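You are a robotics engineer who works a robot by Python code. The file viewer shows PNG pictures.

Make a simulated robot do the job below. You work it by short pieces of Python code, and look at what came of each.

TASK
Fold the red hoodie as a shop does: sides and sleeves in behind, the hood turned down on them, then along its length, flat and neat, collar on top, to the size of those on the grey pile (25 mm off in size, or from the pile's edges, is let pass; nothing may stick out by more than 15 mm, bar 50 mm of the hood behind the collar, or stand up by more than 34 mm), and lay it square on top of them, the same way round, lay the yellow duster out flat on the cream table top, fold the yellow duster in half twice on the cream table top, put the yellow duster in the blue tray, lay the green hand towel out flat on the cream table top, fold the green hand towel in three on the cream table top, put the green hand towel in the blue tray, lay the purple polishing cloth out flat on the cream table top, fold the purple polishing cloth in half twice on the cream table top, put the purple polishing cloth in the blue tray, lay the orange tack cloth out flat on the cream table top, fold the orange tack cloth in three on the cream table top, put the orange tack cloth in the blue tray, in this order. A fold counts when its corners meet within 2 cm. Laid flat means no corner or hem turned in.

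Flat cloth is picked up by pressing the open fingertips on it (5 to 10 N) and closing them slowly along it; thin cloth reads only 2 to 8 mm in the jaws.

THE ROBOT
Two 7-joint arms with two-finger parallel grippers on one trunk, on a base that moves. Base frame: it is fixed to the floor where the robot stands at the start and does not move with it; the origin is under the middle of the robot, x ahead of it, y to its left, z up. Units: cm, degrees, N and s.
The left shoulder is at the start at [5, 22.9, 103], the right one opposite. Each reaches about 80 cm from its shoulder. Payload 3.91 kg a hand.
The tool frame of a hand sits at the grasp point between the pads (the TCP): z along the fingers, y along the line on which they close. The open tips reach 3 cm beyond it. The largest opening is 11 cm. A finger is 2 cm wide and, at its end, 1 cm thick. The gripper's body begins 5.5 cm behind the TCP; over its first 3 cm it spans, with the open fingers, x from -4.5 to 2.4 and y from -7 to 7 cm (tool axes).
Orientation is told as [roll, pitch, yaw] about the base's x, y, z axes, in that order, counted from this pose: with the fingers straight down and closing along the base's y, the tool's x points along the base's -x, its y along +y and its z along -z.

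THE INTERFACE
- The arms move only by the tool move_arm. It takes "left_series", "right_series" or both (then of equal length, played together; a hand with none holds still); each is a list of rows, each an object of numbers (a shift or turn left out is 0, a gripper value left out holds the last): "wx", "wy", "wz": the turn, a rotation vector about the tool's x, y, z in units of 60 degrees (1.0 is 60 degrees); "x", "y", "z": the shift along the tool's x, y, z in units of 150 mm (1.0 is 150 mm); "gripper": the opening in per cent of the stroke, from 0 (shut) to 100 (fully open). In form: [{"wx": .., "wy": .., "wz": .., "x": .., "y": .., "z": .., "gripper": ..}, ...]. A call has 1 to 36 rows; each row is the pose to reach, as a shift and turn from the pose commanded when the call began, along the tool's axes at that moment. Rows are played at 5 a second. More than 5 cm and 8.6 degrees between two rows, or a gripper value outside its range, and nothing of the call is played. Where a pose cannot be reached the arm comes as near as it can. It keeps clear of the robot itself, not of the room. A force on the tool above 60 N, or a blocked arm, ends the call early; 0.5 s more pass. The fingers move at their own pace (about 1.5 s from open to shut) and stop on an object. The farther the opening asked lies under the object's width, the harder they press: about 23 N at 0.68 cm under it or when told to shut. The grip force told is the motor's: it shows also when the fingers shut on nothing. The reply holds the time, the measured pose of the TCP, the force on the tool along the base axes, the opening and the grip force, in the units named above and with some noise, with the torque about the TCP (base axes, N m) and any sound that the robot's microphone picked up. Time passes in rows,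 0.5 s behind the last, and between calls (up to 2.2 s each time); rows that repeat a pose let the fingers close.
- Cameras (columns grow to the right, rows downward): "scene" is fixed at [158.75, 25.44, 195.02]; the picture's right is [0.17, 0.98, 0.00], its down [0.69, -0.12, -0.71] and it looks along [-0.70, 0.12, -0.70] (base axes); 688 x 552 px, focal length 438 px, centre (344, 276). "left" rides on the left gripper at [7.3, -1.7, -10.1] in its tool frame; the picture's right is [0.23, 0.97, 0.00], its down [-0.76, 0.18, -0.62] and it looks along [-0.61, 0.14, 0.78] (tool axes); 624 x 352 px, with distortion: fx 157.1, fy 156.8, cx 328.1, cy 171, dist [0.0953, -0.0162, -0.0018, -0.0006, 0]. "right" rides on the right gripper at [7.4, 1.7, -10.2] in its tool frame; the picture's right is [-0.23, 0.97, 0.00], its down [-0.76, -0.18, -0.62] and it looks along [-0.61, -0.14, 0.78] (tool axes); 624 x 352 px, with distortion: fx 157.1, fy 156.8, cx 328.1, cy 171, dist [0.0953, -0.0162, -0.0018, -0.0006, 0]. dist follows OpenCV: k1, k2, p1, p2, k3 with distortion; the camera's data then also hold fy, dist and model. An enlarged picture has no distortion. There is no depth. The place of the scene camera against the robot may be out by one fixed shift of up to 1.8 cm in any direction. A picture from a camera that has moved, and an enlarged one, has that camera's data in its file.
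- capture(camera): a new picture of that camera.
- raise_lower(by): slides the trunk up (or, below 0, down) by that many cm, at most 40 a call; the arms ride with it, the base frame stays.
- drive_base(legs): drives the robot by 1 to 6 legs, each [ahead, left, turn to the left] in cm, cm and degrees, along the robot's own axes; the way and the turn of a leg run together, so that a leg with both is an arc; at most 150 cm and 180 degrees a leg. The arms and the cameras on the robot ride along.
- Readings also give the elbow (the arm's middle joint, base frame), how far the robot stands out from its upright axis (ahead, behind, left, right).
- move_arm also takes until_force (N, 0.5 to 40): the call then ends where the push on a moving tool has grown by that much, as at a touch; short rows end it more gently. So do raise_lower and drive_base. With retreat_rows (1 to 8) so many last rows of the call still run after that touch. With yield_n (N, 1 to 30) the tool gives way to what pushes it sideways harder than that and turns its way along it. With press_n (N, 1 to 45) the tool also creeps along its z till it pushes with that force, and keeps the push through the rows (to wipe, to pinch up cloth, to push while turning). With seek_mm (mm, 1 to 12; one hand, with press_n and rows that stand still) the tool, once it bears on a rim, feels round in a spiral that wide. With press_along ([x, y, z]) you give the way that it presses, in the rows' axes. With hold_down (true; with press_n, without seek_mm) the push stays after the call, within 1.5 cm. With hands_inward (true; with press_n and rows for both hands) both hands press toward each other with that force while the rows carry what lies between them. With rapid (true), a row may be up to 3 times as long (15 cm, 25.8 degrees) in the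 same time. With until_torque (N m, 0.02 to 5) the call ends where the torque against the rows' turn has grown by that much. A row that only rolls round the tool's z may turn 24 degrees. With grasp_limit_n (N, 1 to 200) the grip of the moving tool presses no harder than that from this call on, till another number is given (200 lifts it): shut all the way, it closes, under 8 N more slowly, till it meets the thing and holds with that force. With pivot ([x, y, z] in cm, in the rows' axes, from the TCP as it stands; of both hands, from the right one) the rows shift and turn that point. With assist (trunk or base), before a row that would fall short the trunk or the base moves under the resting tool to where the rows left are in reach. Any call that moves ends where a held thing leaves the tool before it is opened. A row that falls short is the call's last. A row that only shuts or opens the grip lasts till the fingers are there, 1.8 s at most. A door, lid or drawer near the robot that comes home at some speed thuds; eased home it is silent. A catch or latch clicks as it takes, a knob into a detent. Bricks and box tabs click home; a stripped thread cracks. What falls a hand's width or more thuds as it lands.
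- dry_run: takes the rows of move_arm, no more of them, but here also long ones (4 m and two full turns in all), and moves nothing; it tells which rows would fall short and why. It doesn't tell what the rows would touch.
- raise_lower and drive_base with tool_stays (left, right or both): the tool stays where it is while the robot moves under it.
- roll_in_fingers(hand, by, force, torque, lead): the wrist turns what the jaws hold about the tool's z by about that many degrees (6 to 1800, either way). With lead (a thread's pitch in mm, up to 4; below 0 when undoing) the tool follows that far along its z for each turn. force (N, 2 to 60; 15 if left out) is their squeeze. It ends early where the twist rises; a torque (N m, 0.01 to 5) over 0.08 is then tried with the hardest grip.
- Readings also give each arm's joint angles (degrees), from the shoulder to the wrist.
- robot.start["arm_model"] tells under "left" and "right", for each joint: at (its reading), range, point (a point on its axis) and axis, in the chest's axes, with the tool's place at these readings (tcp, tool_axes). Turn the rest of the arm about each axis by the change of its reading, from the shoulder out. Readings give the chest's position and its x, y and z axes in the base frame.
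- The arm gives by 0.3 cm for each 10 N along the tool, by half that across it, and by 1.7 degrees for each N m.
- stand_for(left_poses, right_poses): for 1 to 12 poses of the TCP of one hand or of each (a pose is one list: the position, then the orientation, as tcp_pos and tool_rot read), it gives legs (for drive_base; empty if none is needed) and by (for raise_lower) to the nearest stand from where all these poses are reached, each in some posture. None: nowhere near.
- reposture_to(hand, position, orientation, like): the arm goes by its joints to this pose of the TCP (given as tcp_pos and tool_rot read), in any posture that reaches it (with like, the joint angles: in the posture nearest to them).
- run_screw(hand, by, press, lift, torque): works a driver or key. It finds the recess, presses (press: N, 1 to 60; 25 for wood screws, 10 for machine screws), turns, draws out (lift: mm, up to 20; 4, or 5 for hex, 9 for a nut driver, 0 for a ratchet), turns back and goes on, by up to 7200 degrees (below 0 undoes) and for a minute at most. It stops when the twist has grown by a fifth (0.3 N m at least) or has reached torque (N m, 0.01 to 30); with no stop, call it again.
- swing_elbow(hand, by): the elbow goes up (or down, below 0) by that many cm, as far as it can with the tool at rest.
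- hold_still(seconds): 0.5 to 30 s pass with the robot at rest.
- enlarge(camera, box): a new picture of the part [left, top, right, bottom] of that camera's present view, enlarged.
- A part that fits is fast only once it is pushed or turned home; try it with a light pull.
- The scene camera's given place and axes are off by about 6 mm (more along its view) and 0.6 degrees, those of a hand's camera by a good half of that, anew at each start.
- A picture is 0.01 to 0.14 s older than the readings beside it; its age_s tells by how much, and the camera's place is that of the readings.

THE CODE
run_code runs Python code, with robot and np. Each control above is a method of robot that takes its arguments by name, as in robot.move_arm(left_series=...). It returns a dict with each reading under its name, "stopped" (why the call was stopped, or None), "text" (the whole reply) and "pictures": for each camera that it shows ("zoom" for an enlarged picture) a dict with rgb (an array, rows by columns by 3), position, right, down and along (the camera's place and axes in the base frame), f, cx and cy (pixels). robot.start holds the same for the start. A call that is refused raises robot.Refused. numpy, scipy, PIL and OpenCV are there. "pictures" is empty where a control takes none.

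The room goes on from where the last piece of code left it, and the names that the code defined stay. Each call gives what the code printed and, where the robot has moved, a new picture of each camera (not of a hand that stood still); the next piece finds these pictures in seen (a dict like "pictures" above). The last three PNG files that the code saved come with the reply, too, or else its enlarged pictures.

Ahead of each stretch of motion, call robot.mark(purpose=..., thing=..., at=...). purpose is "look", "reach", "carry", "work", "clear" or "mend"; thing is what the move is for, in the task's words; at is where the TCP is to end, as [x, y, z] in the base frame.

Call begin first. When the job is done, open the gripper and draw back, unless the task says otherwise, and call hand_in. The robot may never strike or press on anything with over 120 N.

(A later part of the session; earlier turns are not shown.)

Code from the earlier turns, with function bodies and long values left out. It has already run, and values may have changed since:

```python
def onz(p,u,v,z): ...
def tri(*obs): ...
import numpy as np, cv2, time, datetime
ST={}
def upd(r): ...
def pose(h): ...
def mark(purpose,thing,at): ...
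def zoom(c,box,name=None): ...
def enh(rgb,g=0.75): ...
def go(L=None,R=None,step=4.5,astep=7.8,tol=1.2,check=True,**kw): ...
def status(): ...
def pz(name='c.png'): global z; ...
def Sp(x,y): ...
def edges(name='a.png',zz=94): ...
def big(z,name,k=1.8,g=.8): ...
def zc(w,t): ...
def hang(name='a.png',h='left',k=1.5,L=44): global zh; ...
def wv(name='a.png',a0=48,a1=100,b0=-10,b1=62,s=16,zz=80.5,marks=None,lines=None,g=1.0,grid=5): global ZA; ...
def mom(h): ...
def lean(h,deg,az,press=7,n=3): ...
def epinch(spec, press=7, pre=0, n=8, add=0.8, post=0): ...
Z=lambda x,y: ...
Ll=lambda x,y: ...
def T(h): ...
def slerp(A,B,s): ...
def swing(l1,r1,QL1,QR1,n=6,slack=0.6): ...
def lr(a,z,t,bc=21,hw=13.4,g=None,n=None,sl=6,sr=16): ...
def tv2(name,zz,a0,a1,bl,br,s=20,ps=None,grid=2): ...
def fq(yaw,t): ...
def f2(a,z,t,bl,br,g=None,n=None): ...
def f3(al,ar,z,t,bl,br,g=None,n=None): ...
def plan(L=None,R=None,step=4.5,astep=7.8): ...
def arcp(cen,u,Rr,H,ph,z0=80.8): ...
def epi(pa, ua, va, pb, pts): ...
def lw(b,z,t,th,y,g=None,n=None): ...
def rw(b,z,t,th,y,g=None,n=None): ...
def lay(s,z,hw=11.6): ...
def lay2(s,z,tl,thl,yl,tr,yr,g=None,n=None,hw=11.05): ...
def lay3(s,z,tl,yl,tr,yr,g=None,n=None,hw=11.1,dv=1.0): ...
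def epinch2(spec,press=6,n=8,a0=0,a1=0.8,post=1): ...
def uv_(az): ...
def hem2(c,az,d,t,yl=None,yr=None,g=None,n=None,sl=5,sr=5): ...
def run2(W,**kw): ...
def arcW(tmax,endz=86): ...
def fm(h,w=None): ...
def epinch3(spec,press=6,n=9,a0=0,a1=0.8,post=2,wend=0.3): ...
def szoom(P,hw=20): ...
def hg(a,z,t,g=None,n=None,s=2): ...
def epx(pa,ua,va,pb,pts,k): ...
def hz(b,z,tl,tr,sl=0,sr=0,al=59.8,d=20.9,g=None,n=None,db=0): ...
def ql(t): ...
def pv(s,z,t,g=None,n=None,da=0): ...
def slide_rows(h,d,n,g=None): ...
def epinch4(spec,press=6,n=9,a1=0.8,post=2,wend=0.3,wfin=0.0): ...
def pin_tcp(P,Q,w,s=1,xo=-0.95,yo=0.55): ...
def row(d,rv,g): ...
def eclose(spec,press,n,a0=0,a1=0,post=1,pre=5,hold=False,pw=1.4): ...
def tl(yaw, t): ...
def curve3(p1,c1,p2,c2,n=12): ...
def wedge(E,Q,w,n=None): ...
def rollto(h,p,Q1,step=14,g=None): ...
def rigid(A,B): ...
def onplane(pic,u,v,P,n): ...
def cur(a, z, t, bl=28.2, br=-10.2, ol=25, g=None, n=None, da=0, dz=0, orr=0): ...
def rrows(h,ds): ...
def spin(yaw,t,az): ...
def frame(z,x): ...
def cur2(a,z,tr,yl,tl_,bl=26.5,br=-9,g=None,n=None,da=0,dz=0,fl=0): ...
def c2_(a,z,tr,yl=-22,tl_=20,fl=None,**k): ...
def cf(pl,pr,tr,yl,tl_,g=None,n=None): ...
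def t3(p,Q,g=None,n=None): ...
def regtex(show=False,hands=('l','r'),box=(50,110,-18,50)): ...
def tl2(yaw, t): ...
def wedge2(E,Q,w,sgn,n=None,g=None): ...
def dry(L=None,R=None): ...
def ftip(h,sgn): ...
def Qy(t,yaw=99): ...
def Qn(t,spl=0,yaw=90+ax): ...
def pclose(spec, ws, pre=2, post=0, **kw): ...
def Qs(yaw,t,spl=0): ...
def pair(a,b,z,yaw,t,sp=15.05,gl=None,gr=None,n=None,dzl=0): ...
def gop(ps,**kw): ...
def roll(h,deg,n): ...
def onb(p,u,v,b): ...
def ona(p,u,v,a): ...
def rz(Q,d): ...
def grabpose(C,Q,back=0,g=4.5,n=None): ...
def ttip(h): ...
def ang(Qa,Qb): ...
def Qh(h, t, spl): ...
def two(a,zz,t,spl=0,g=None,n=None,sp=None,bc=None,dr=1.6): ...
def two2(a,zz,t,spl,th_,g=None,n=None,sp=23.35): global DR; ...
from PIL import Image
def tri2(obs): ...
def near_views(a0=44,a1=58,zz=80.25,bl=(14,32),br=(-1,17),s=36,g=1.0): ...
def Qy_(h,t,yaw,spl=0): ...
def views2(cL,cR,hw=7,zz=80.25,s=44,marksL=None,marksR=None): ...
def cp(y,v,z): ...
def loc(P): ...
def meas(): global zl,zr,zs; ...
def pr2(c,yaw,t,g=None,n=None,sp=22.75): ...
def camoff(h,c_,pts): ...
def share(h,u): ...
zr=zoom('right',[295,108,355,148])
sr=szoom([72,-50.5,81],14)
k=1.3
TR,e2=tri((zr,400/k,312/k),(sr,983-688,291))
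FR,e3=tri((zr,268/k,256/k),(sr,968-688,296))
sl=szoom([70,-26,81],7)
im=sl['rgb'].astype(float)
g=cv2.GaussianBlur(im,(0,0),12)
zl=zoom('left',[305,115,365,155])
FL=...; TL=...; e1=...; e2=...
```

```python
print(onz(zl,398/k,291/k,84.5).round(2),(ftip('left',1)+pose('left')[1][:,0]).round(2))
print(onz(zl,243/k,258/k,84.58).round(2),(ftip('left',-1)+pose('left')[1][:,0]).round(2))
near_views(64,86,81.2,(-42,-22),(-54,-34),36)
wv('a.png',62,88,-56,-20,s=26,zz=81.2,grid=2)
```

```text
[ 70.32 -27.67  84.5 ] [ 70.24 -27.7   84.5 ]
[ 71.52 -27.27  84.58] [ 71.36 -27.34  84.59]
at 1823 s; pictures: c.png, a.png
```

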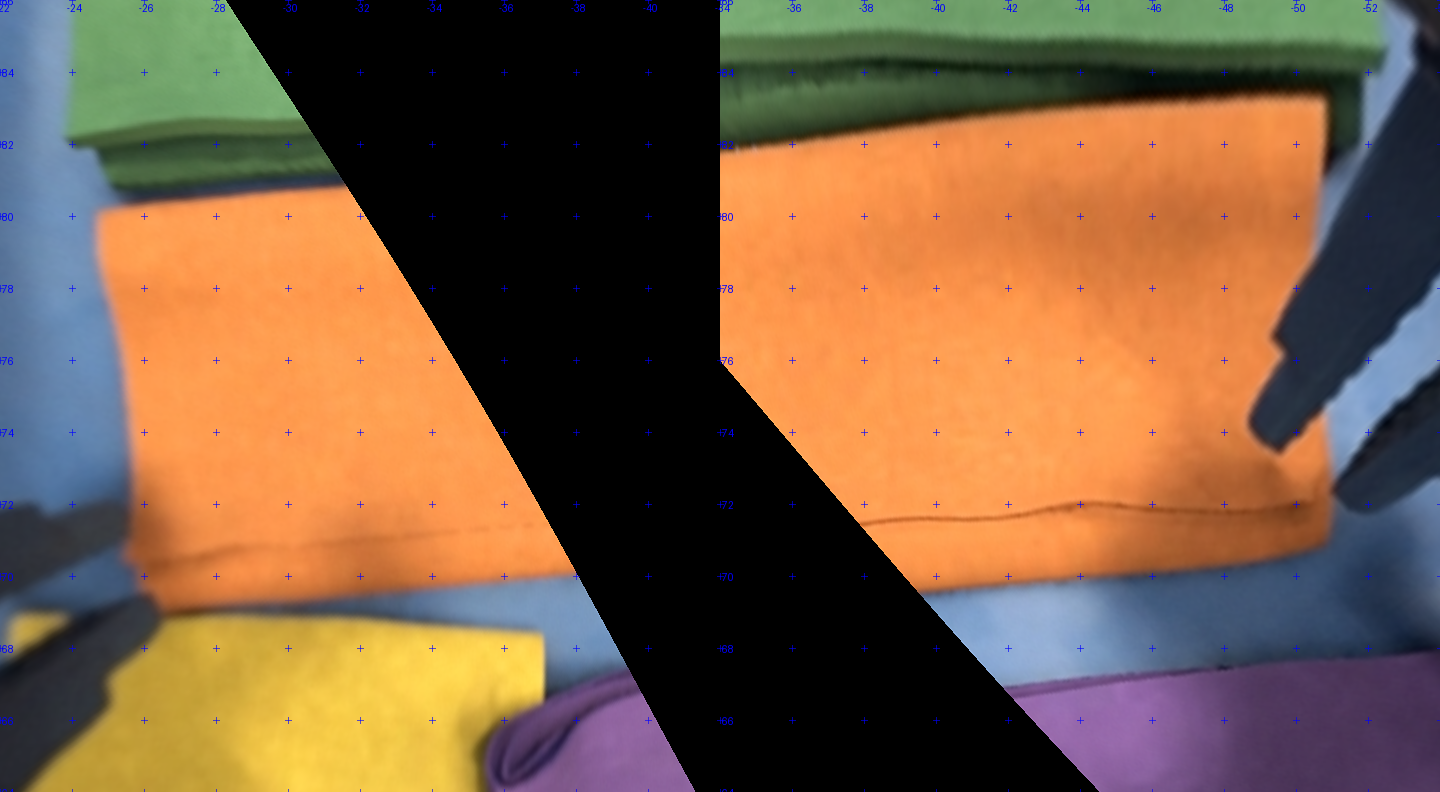

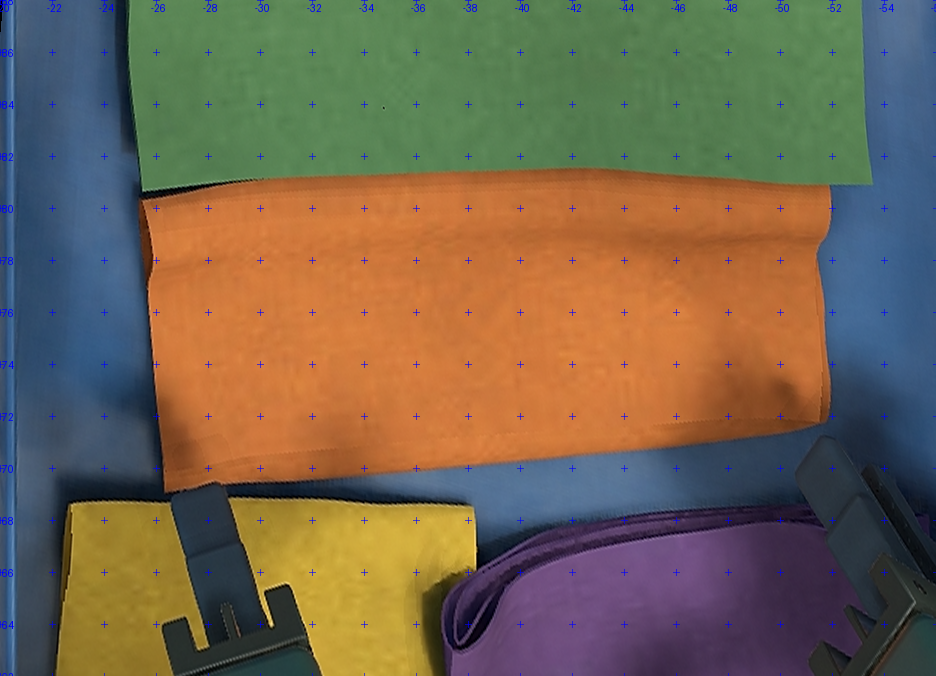

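```python
s1=szoom([78,-25.5,81.5],14);s2=szoom([79,-51.5,81.5],14)
Image.fromarray(np.hstack([enh(s1['rgb'],.7),enh(s2['rgb'],.7)])).save('c.png')
zl=zoom('left',[200,50,320,135]);big(zl,'zl.png',1.3,.7)
zr=zoom('right',[340,130,430,200]);big(zr,'zr.png',1.3,.6)
```

```text
at 1823 s; pictures: c.png, zl.png, zr.png
```

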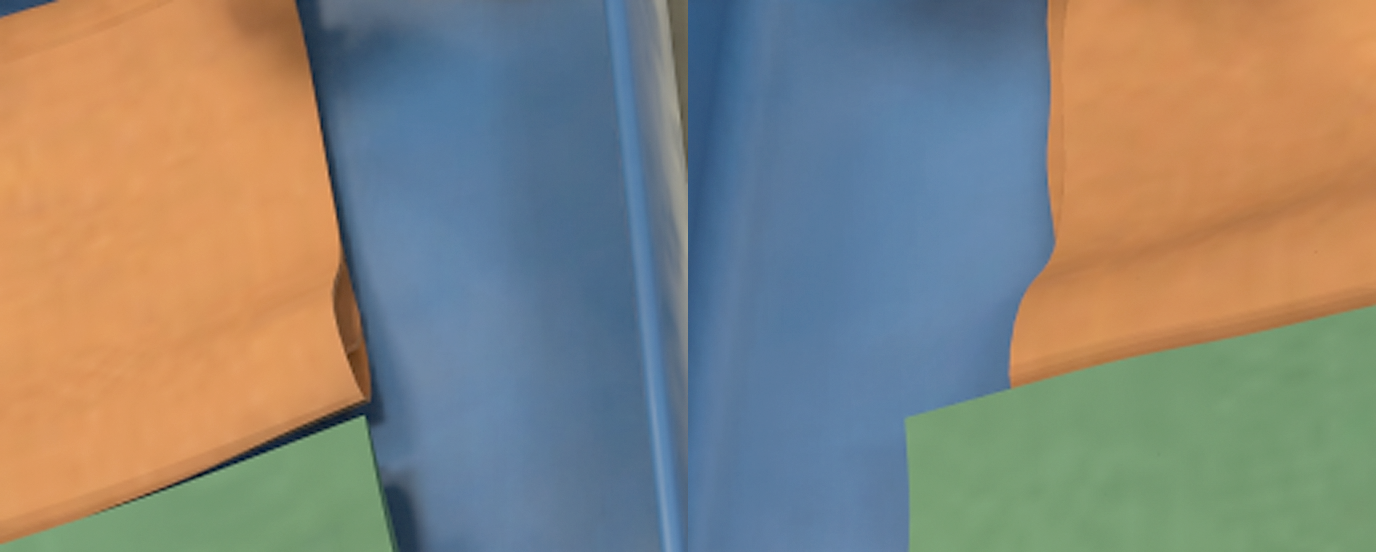

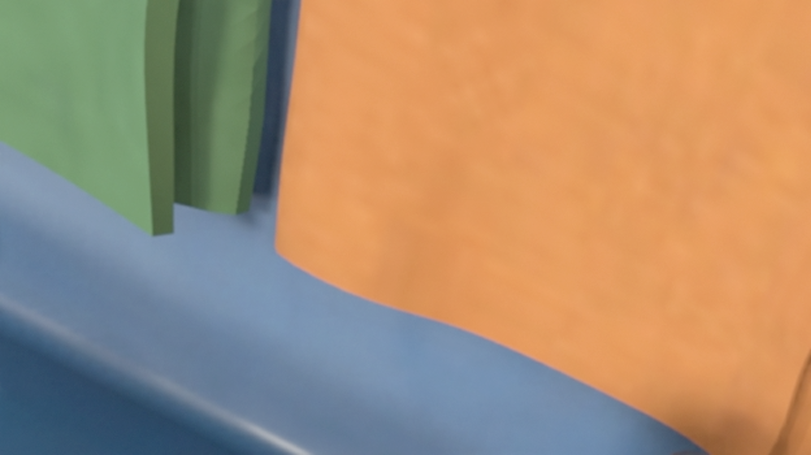

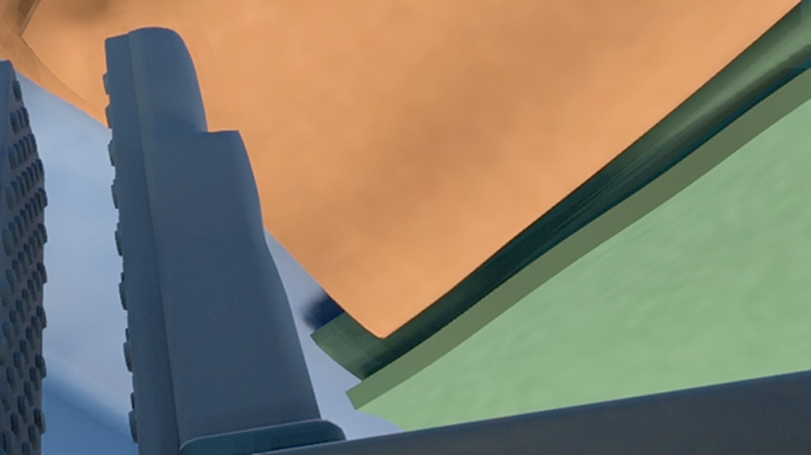

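```python
C,e=tri((zl,277/1.3,250/1.3),(s1,369,400));print('far crease L',C.round(2),e)
for zz in (81.0,81.3,81.6): print(zz,'inner hem',onz(s1,358,345,zz).round(2),'crease',onz(s1,369,400,zz).round(2),'top bulge',onz(s1,334,305,zz).round(2))
C2,e=tri((zr,384/1.3,338/1.3),(s2,1011-688,365));print('far crease R',C2.round(2),e)
C2,e=tri((zr,384/1.3,338/1.3),(s2,1015-688,330));print('far crease R',C2.round(2),e)
G,e=tri((zr,357/1.3,407/1.3),(s2,906-688,417));print('green top corner R',G.round(2),e)
print(onz(zr,312/1.3,335/1.3,81.3).round(2))
G,e=tri((zl,152/1.3,235/1.3),(s1,365,415));print('green top corner L',G.round(2),e,onz(zl,248/1.3,210/1.3,81.3).round(2))
```

```text
far crease L [ 80.19 -25.1   81.24] [0.32, 0.32]
81.0 inner hem [ 79.   -25.52  81.  ] crease [ 80.25 -25.4   81.  ] top bulge [ 77.98 -25.89  81.  ]
81.3 inner hem [ 79.21 -25.45  81.3 ] crease [ 80.46 -25.33  81.3 ] top bulge [ 78.2  -25.82  81.3 ]
81.6 inner hem [ 79.43 -25.38  81.6 ] crease [ 80.67 -25.26  81.6 ] top bulge [ 78.42 -25.75  81.6 ]
far crease R [ 81.79 -50.63  82.95] [0.43, 0.43]
far crease R [ 81.38 -50.47  83.33] [0.41, 0.41]
green top corner R [ 82.54 -52.05  83.33] [0.43, 0.43]
[ 81.89 -51.68  81.3 ]
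green top corner L [ 81.5  -24.89  82.64] [0.28, 0.28] [ 80.62 -25.25  81.3 ]
at 1823 s; pictures: none, as the robot has not moved
```

```python
Q=Qy_('left',2.5,7);uL=np.array([np.cos(np.radians(7)),np.sin(np.radians(7)),0])
w=1.8
P=np.array([69.7,-27.1,0])+uL*w/2
mark('mend','orange tack cloth',P+[0,0,81.2])
go(L=[t3(P+[0,0,83.2],Q,w,2),t3(P+[0,0,81.7],Q,w,2)])
print(ftip('left',1),ftip('left',-1),ST['left_width'])
upd(robot.move_arm(left_series=[{}]*5,press_n=7.5))
status();print(ftip('left',1),ftip('left',-1))
zl=zoom('left',[280,100,390,180]);big(zl,'zl.png',1.3,.9)
```

```text
[ 69.64167256 -27.27956535  81.81536218] [ 71.40681753 -27.06252334  81.88990084] 1.78
L tip [ 70.6 -27.2  81.2] z [ 0.04  0.01 -1.  ] y [-0.99 -0.13 -0.04] w 1.74 F [-2.   1.4  7.8] q [81, 4, -107, 83, -100, 72, -2]
R tip [ 72.3 -50.2  85. ] z [ 0.05  0.07 -1.  ] y [0.57 0.82 0.08] w 1.1 F [-0.1  0.1 -0.5] q [95, 57, -118, 105, -93, 62, -97]
base [ 28.  -22.7   0.4] chest 117.67 t 1825.0 | 16:50
[ 69.77783643 -27.3407567   80.69491109] [ 71.50245195 -27.122718    80.77080871]
at 1825 s; pictures: scene, left, zl.png
```

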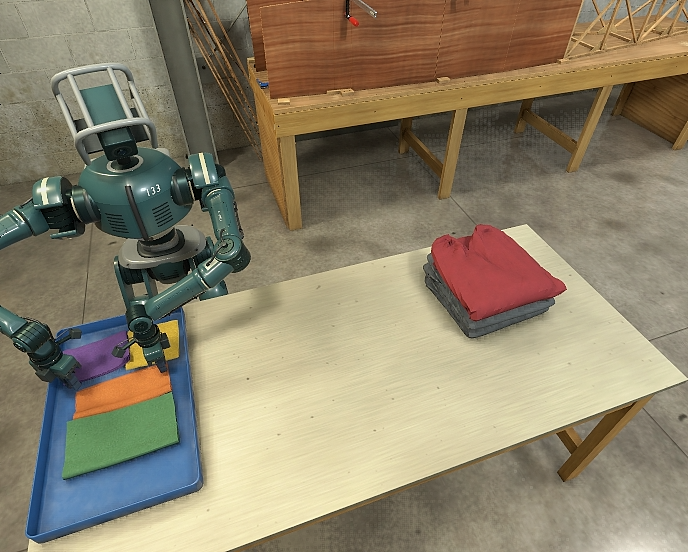

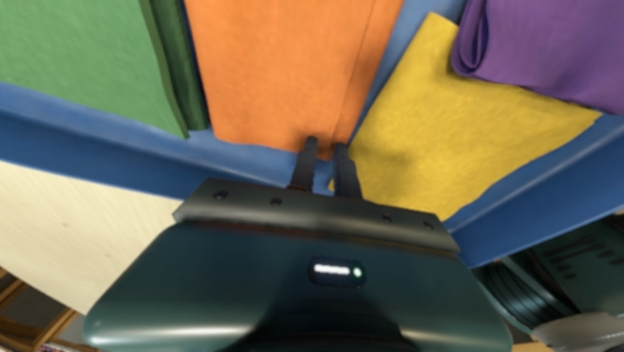

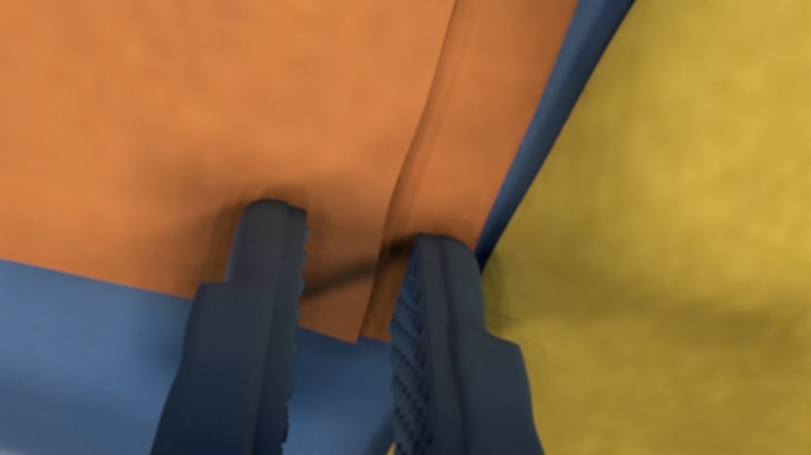

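```python
eclose({'left':(1.8,1.0,-uL)},7.5,2,a0=-0.2,a1=-1.0,post=2,pre=1,pw=1.2)
print(ftip('left',1),ftip('left',-1),ST['left_width'],ST['left_ft_force'])
zl=zoom('left',[280,100,390,180]);big(zl,'zl0.png',1.3,.9)
pl,Ql=ttip('left'),pose('left')[1]
mark('clear','orange tack cloth',pl+[0,0,6])
go(L=[t3(pl+[0,0,0.5],Ql,None,1),t3(pl+[0,0,1.6],Ql,None,1),t3(pl+[0,0.5,5.5],Ql,None,1)])
status()
zl=zoom('left',[305,105,365,145]);big(zl,'zl.png',1.3,.8)
sl=szoom([70,-26,81],14);Image.fromarray(enh(sl['rgb'],.8)).save('c.png')
```

```text
[ 69.95537793 -27.27967371  80.69484312] [ 70.93562556 -27.15577699  80.75700563] 0.99 [0.5, 1.2, 7.6]
L tip [ 70.2 -26.5  86.3] z [ 0.06  0.   -1.  ] y [-0.99 -0.13 -0.06] w 0.89 F [-0.7 -0.3  0.4] q [86, 7, -104, 90, -97, 76, 1]
R tip [ 72.4 -50.2  85. ] z [ 0.05  0.07 -1.  ] y [0.57 0.82 0.08] w 1.1 F [ 0.3 -0.7  0.3] q [95, 57, -118, 105, -93, 62, -97]
base [ 28.  -22.7   0.4] chest 117.75 t 1827.4 | 16:50
at 1827 s; pictures: scene, left, zl0.png, zl.png, c.png
```

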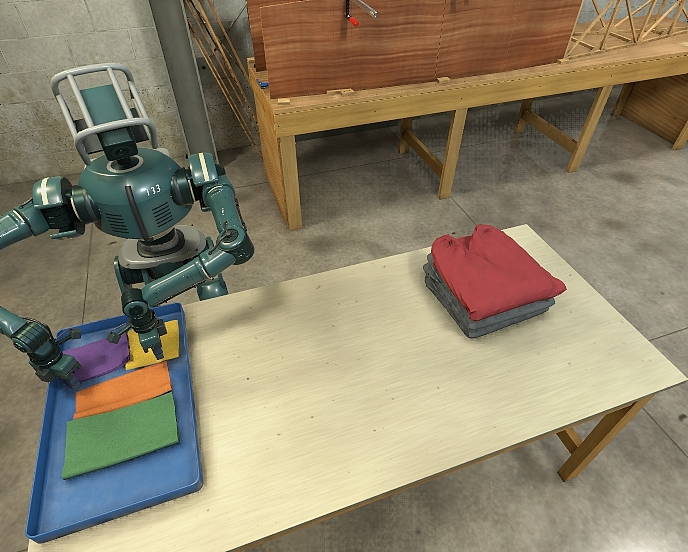

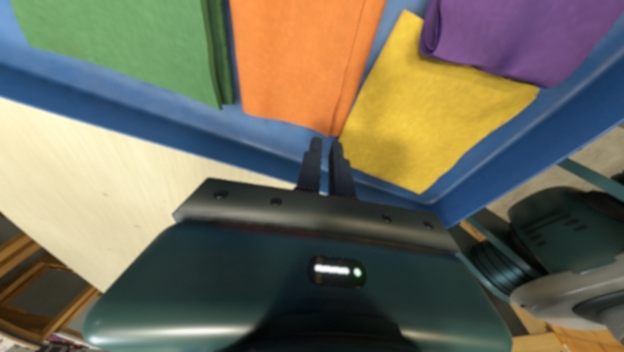

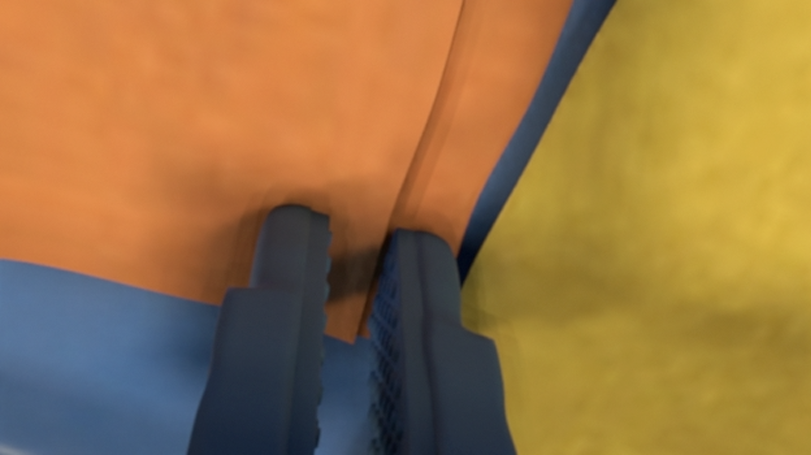

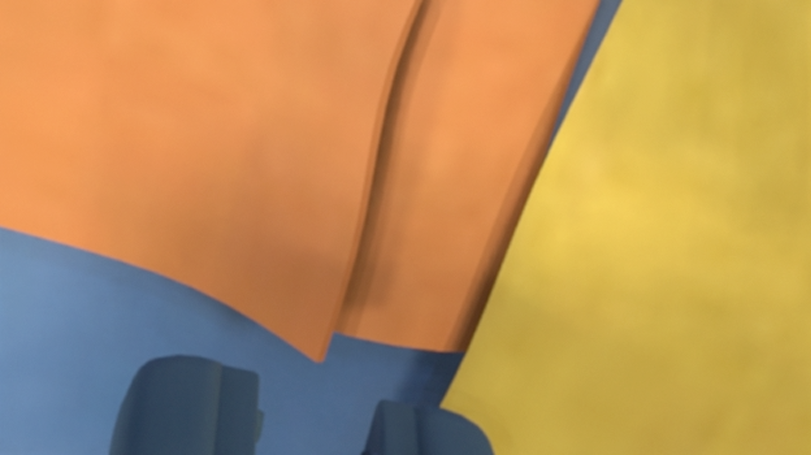

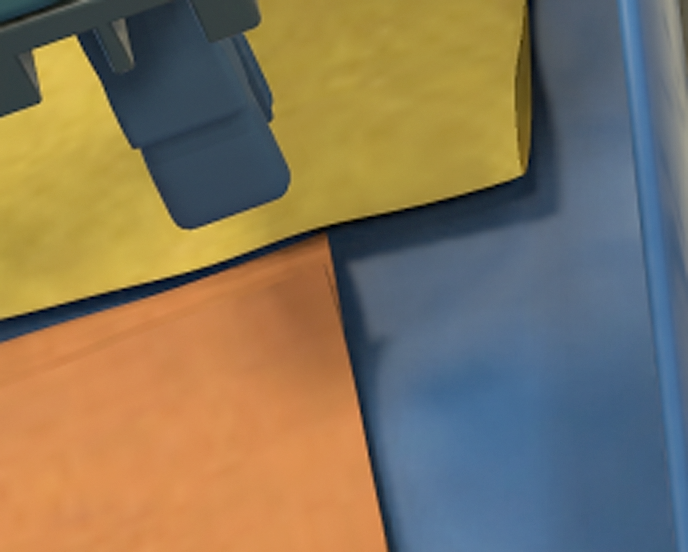

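```python
for v in (258,262,266):
    TL,e1=tri((zl,322/k,362/k),(sl,324,v));FL,e2=tri((zl,468/k,352/k),(sl,329,235))
    print(v,TL.round(2),e1,FL.round(2),e2,(TL-FL).round(2),np.linalg.norm(TL-FL).round(2))
im=sl['rgb'].astype(float)[180:360,220:420]
im=cv2.resize(im,None,fx=4,fy=4,interpolation=cv2.INTER_CUBIC)
g=cv2.GaussianBlur(im,(0,0),25)
Image.fromarray(np.clip(im+(im-g)*2.0,0,255).astype(np.uint8)).save('c.png')
for zz in (80.8,81.2,81.6,82.0): print(zz,onz(zl,322/k,362/k,zz).round(2),onz(zl,468/k,352/k,zz).round(2),onz(sl,324,262,zz).round(2),onz(sl,329,235,zz).round(2))
zr=zoom('right',[295,108,355,148]);big(zr,'zr.png',1.3,.8)
```

```text
258 [ 70.44 -26.1   82.55] [0.05, 0.05] [ 68.97 -26.24  81.39] [0.07, 0.07] [1.47 0.14 1.16] 1.88
262 [ 70.46 -26.1   82.5 ] [0.08, 0.08] [ 68.97 -26.24  81.39] [0.07, 0.07] [1.49 0.14 1.1 ] 1.86
266 [ 70.48 -26.1   82.44] [0.11, 0.11] [ 68.97 -26.24  81.39] [0.07, 0.07] [1.51 0.14 1.05] 1.84
80.8 [ 70.22 -25.23  80.8 ] [ 68.81 -25.93  80.8 ] [ 69.18 -26.54  80.8 ] [ 68.56 -26.41  80.8 ]
81.2 [ 70.26 -25.42  81.2 ] [ 68.88 -26.1   81.2 ] [ 69.5  -26.44  81.2 ] [ 68.88 -26.32  81.2 ]
81.6 [ 70.31 -25.61  81.6 ] [ 68.95 -26.27  81.6 ] [ 69.82 -26.35  81.6 ] [ 69.21 -26.23  81.6 ]
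82.0 [ 70.35 -25.8   82.  ] [ 69.03 -26.45  82.  ] [ 70.14 -26.26  82.  ] [ 69.53 -26.13  82.  ]
at 1827 s; pictures: c.png, zr.png
```

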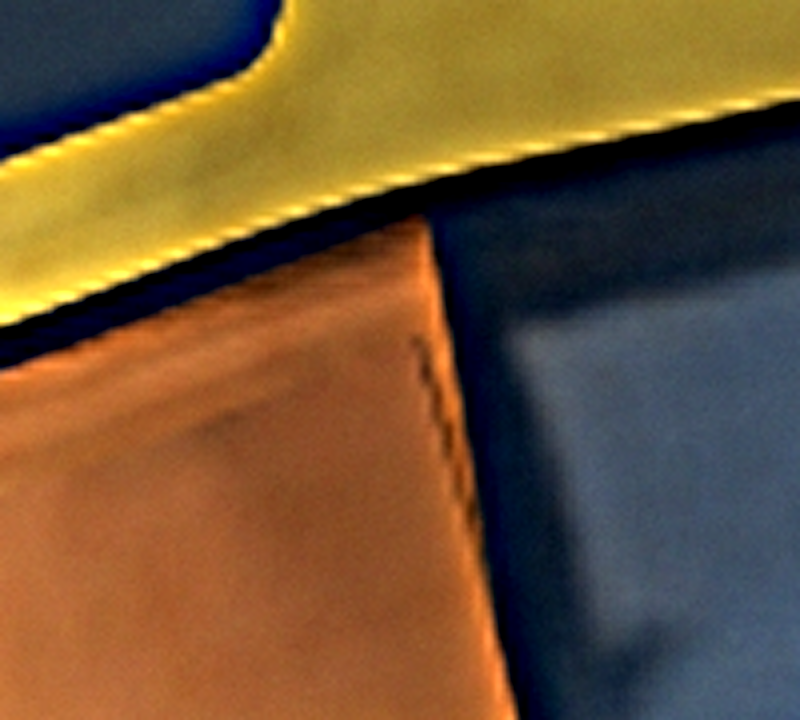

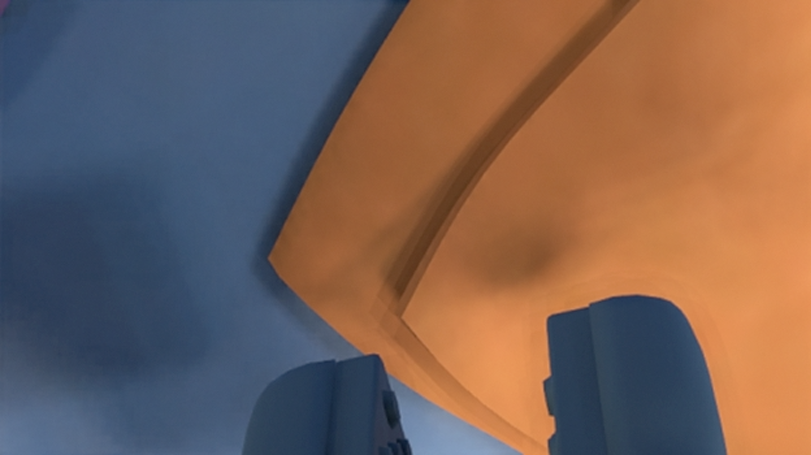

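```python
QL,QR=Qh('left',10,0),Qh('right',10,0)
print(QL.round(2),QR.round(2))
pl,Ql=ttip('left'),pose('left')[1];prr,Qr=ttip('right'),pose('right')[1]
Lw=[t3(pl+[-1,2,5],Ql,3,2),t3([58,-8,97],QL,11,None)]
Rw=[t3(prr+[-1,-2,6.3],Qr,3,2),t3([58,-66,97],QR,11,None)]
print(dry(Lw,Rw))
```

```text
[[-0.   -0.98  0.17]
 [-1.    0.    0.  ]
 [-0.   -0.17 -0.98]] [[-0.    0.98  0.17]
 [ 1.    0.    0.  ]
 [-0.    0.17 -0.98]]
every row is in reach
at 1827 s; pictures: scene
```

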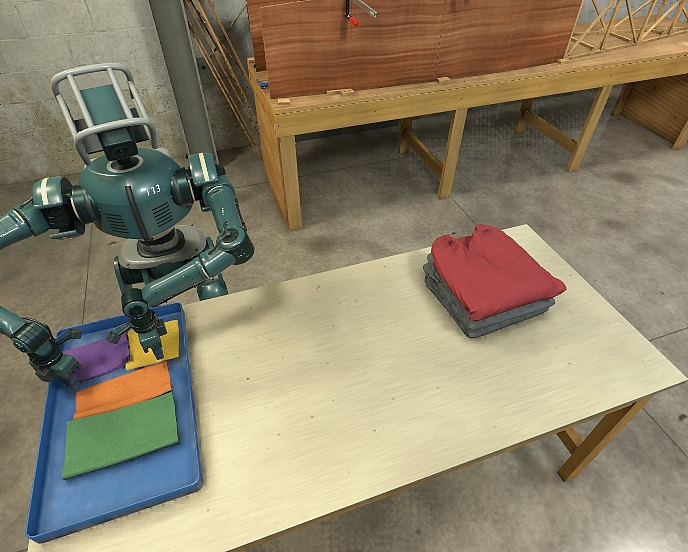

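```python
QL,QR=Qy_('left',5,-70),Qy_('right',5,75)
Lw=[t3(pl+[-1,2,5],Ql,3,2),t3([60,-6,97],QL,11,None)]
Rw=[t3(prr+[-1,-2,6.3],Qr,3,2),t3([60,-69,97],QR,11,None)]
d=dry(Lw,Rw);print(d)
if 'every row' in str(d):
    mark('clear','orange tack cloth',[60,-6,97])
    go(L=Lw,R=Rw)
status()
```

```text
every row is in reach
L tip [60.  -6.1 97.8] z [ 0.03 -0.07 -1.  ] y [-0.34  0.94 -0.08] w 11.01 F [ 0.5 -0.4  0.4] q [100, 56, -97, 134, -86, 82, -82]
R tip [ 60.1 -69.2  97.7] z [ 0.02  0.09 -1.  ] y [0.26 0.96 0.09] w 10.96 F [0.6 0.2 0.3] q [112, 100, -106, 114, -86, 94, -150]
base [ 28.  -22.7   0.4] chest 117.41 t 1830.2 | 16:51
at 1830 s; pictures: scene, right, left
```

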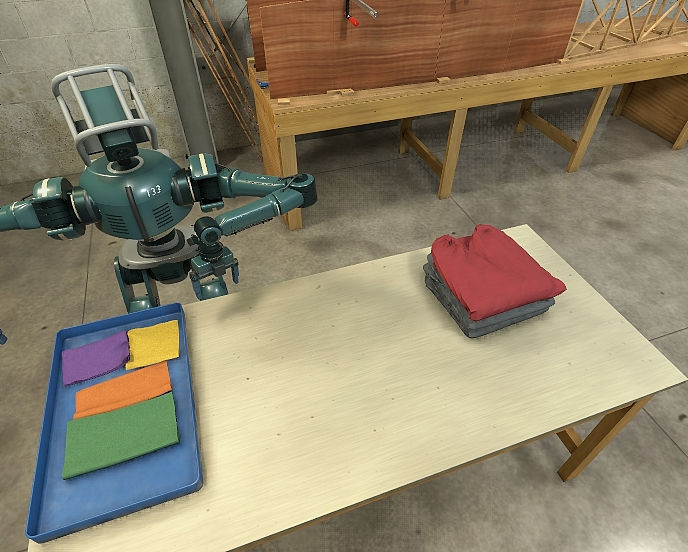

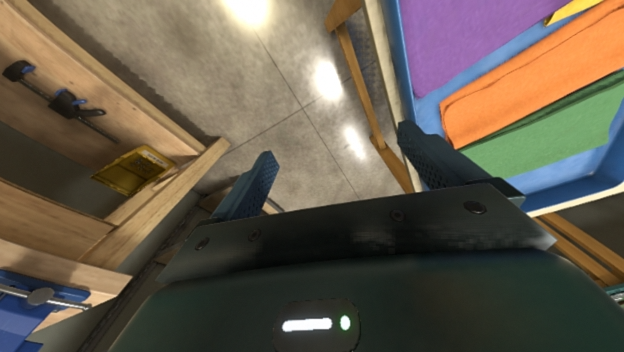

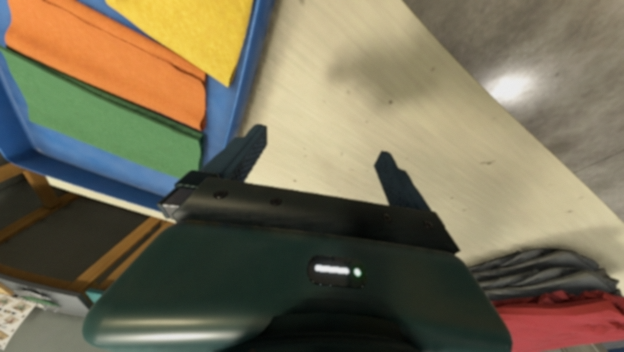

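```python
zl=zoom('left',[160,55,260,150]);big(zl,'zl.png',1.6,.8)
zr=zoom('right',[405,70,505,160]);big(zr,'zr.png',1.6,.8)
zs=zoom('scene',[20,295,220,500]);big(zs,'c.png',1.4,.9)
```

```text
at 1830 s; pictures: zl.png, zr.png, c.png
```

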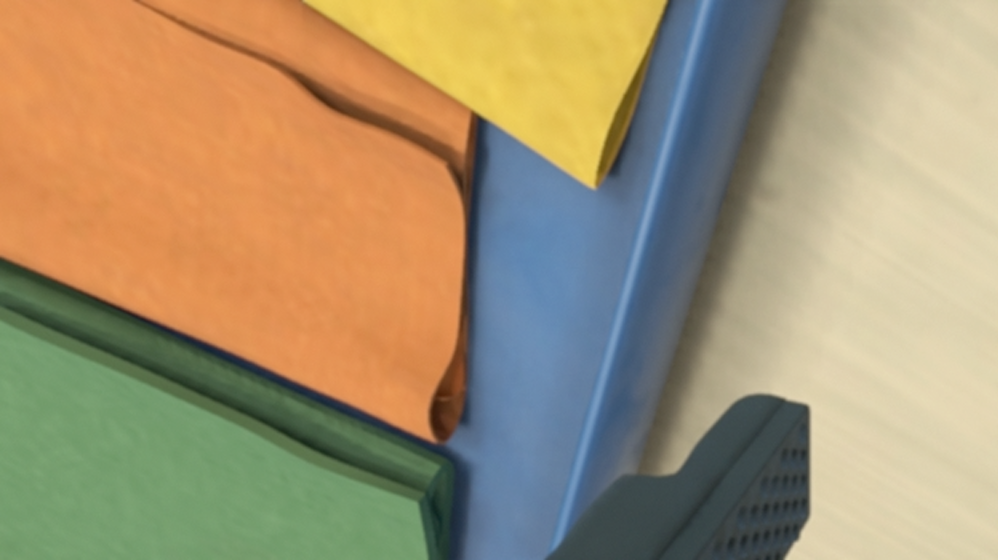

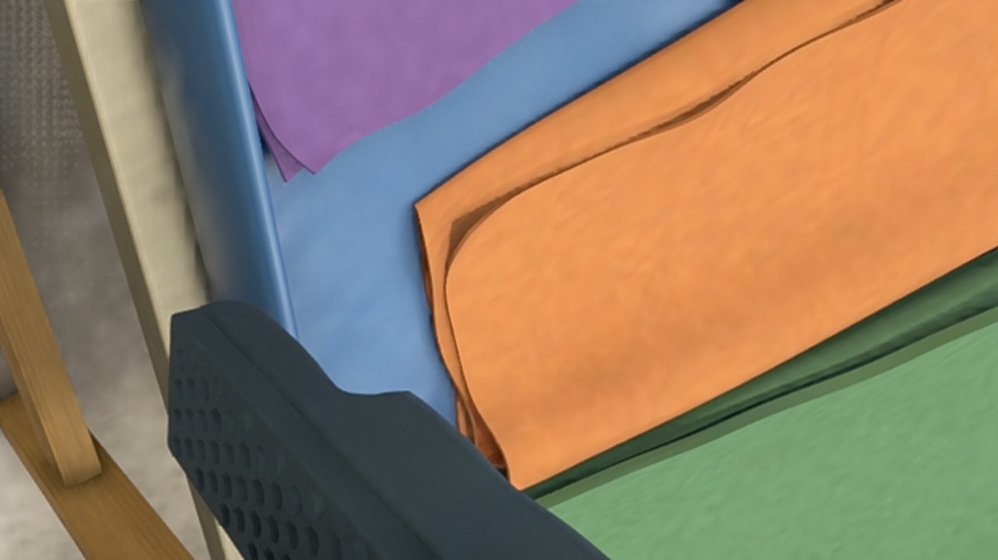

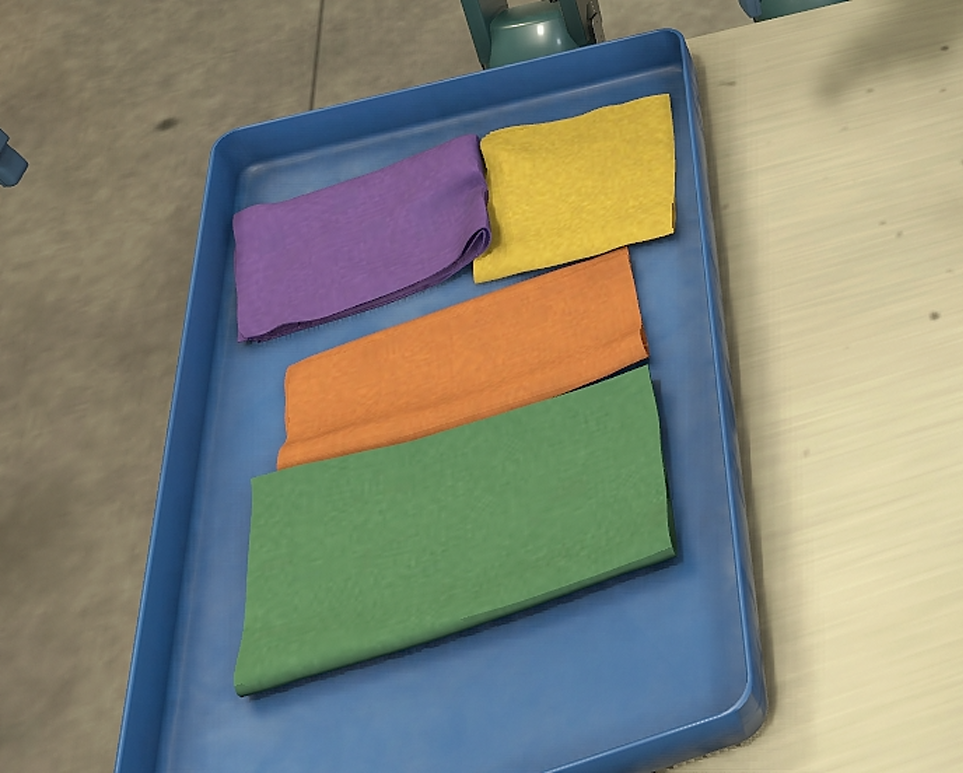

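```python
k2=1.6
TL,e=tri((zl,450/k2,163/k2),(sl,324,262));print('TL',TL.round(2),e)
IH,e=tri((zl,452/k2,397/k2),(s1,358,345));FC,e2=tri((zl,448/k2,440/k2),(s1,369,400));print('inner',IH.round(2),e,FC.round(2),e2,np.linalg.norm(IH-FC).round(2))
E,e=tri((zl,476/k2,108/k2),(sl,329,235));print('crease L',E.round(2),e,(TL-E).round(2),np.linalg.norm(TL-E).round(2))
TR2,e=tri((zr,462/k2,233/k2),(sr,983-688,291));FR2,e2=tri((zr,416/k2,205/k2),(sr,968-688,296));print('R',TR2.round(2),e,FR2.round(2),e2,(TR2-FR2).round(2),np.linalg.norm(TR2-FR2).round(2))
zh=zoom('scene',[405,205,585,350]);big(zh,'h.png',1.5,.9)
wv('a.png',50,100,58,106,s=18,zz=90,grid=5)
```

```text
TL [ 70.1  -25.98  81.73] [0.34, 0.34]
inner [ 78.69 -25.47  80.47] [0.17, 0.17] [ 80.2  -25.23  80.82] [0.21, 0.21] 1.57
crease L [ 68.71 -26.08  80.76] [0.34, 0.34] [1.39 0.1  0.97] 1.7
R [ 72.22 -50.56  82.22] [0.61, 0.61] [ 71.37 -51.21  81.18] [0.7, 0.7] [0.85 0.66 1.04] 1.5
at 1830 s; pictures: h.png, a.png
```

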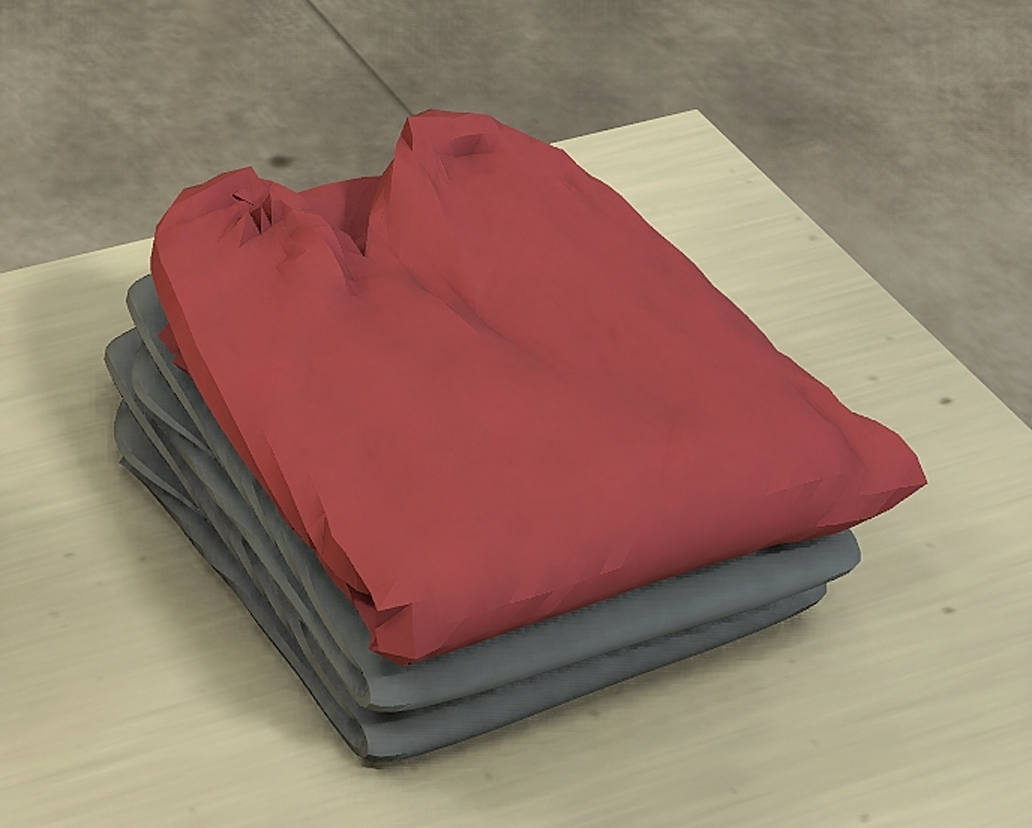

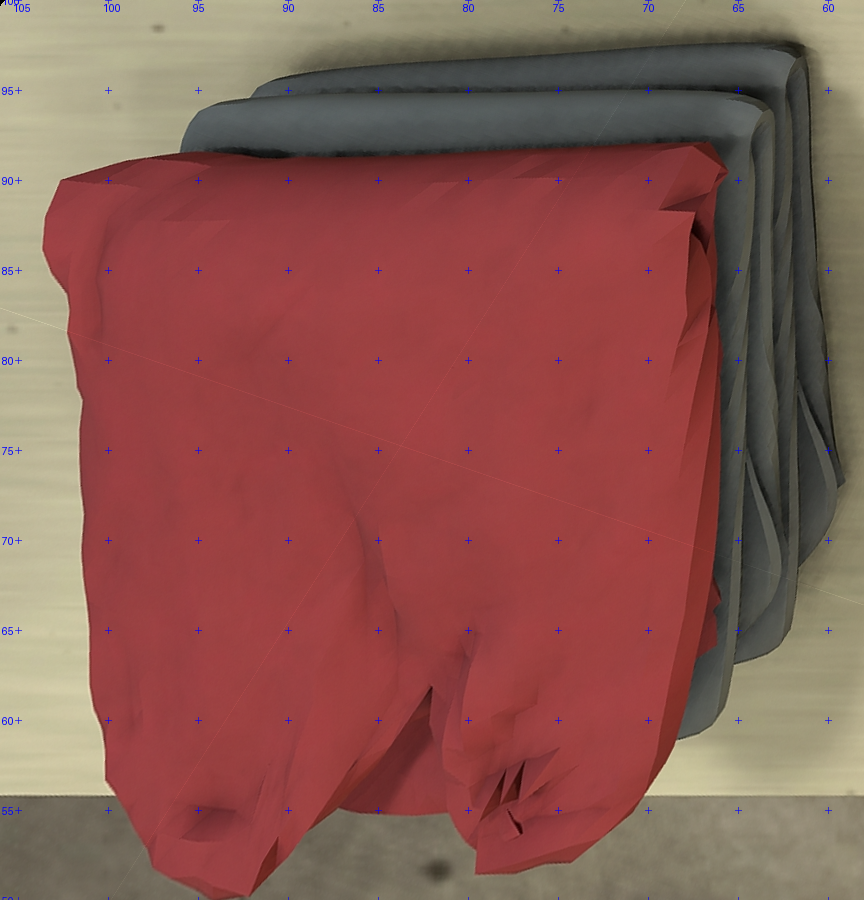

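Request:
hand_in()

```text
Handed in.
```

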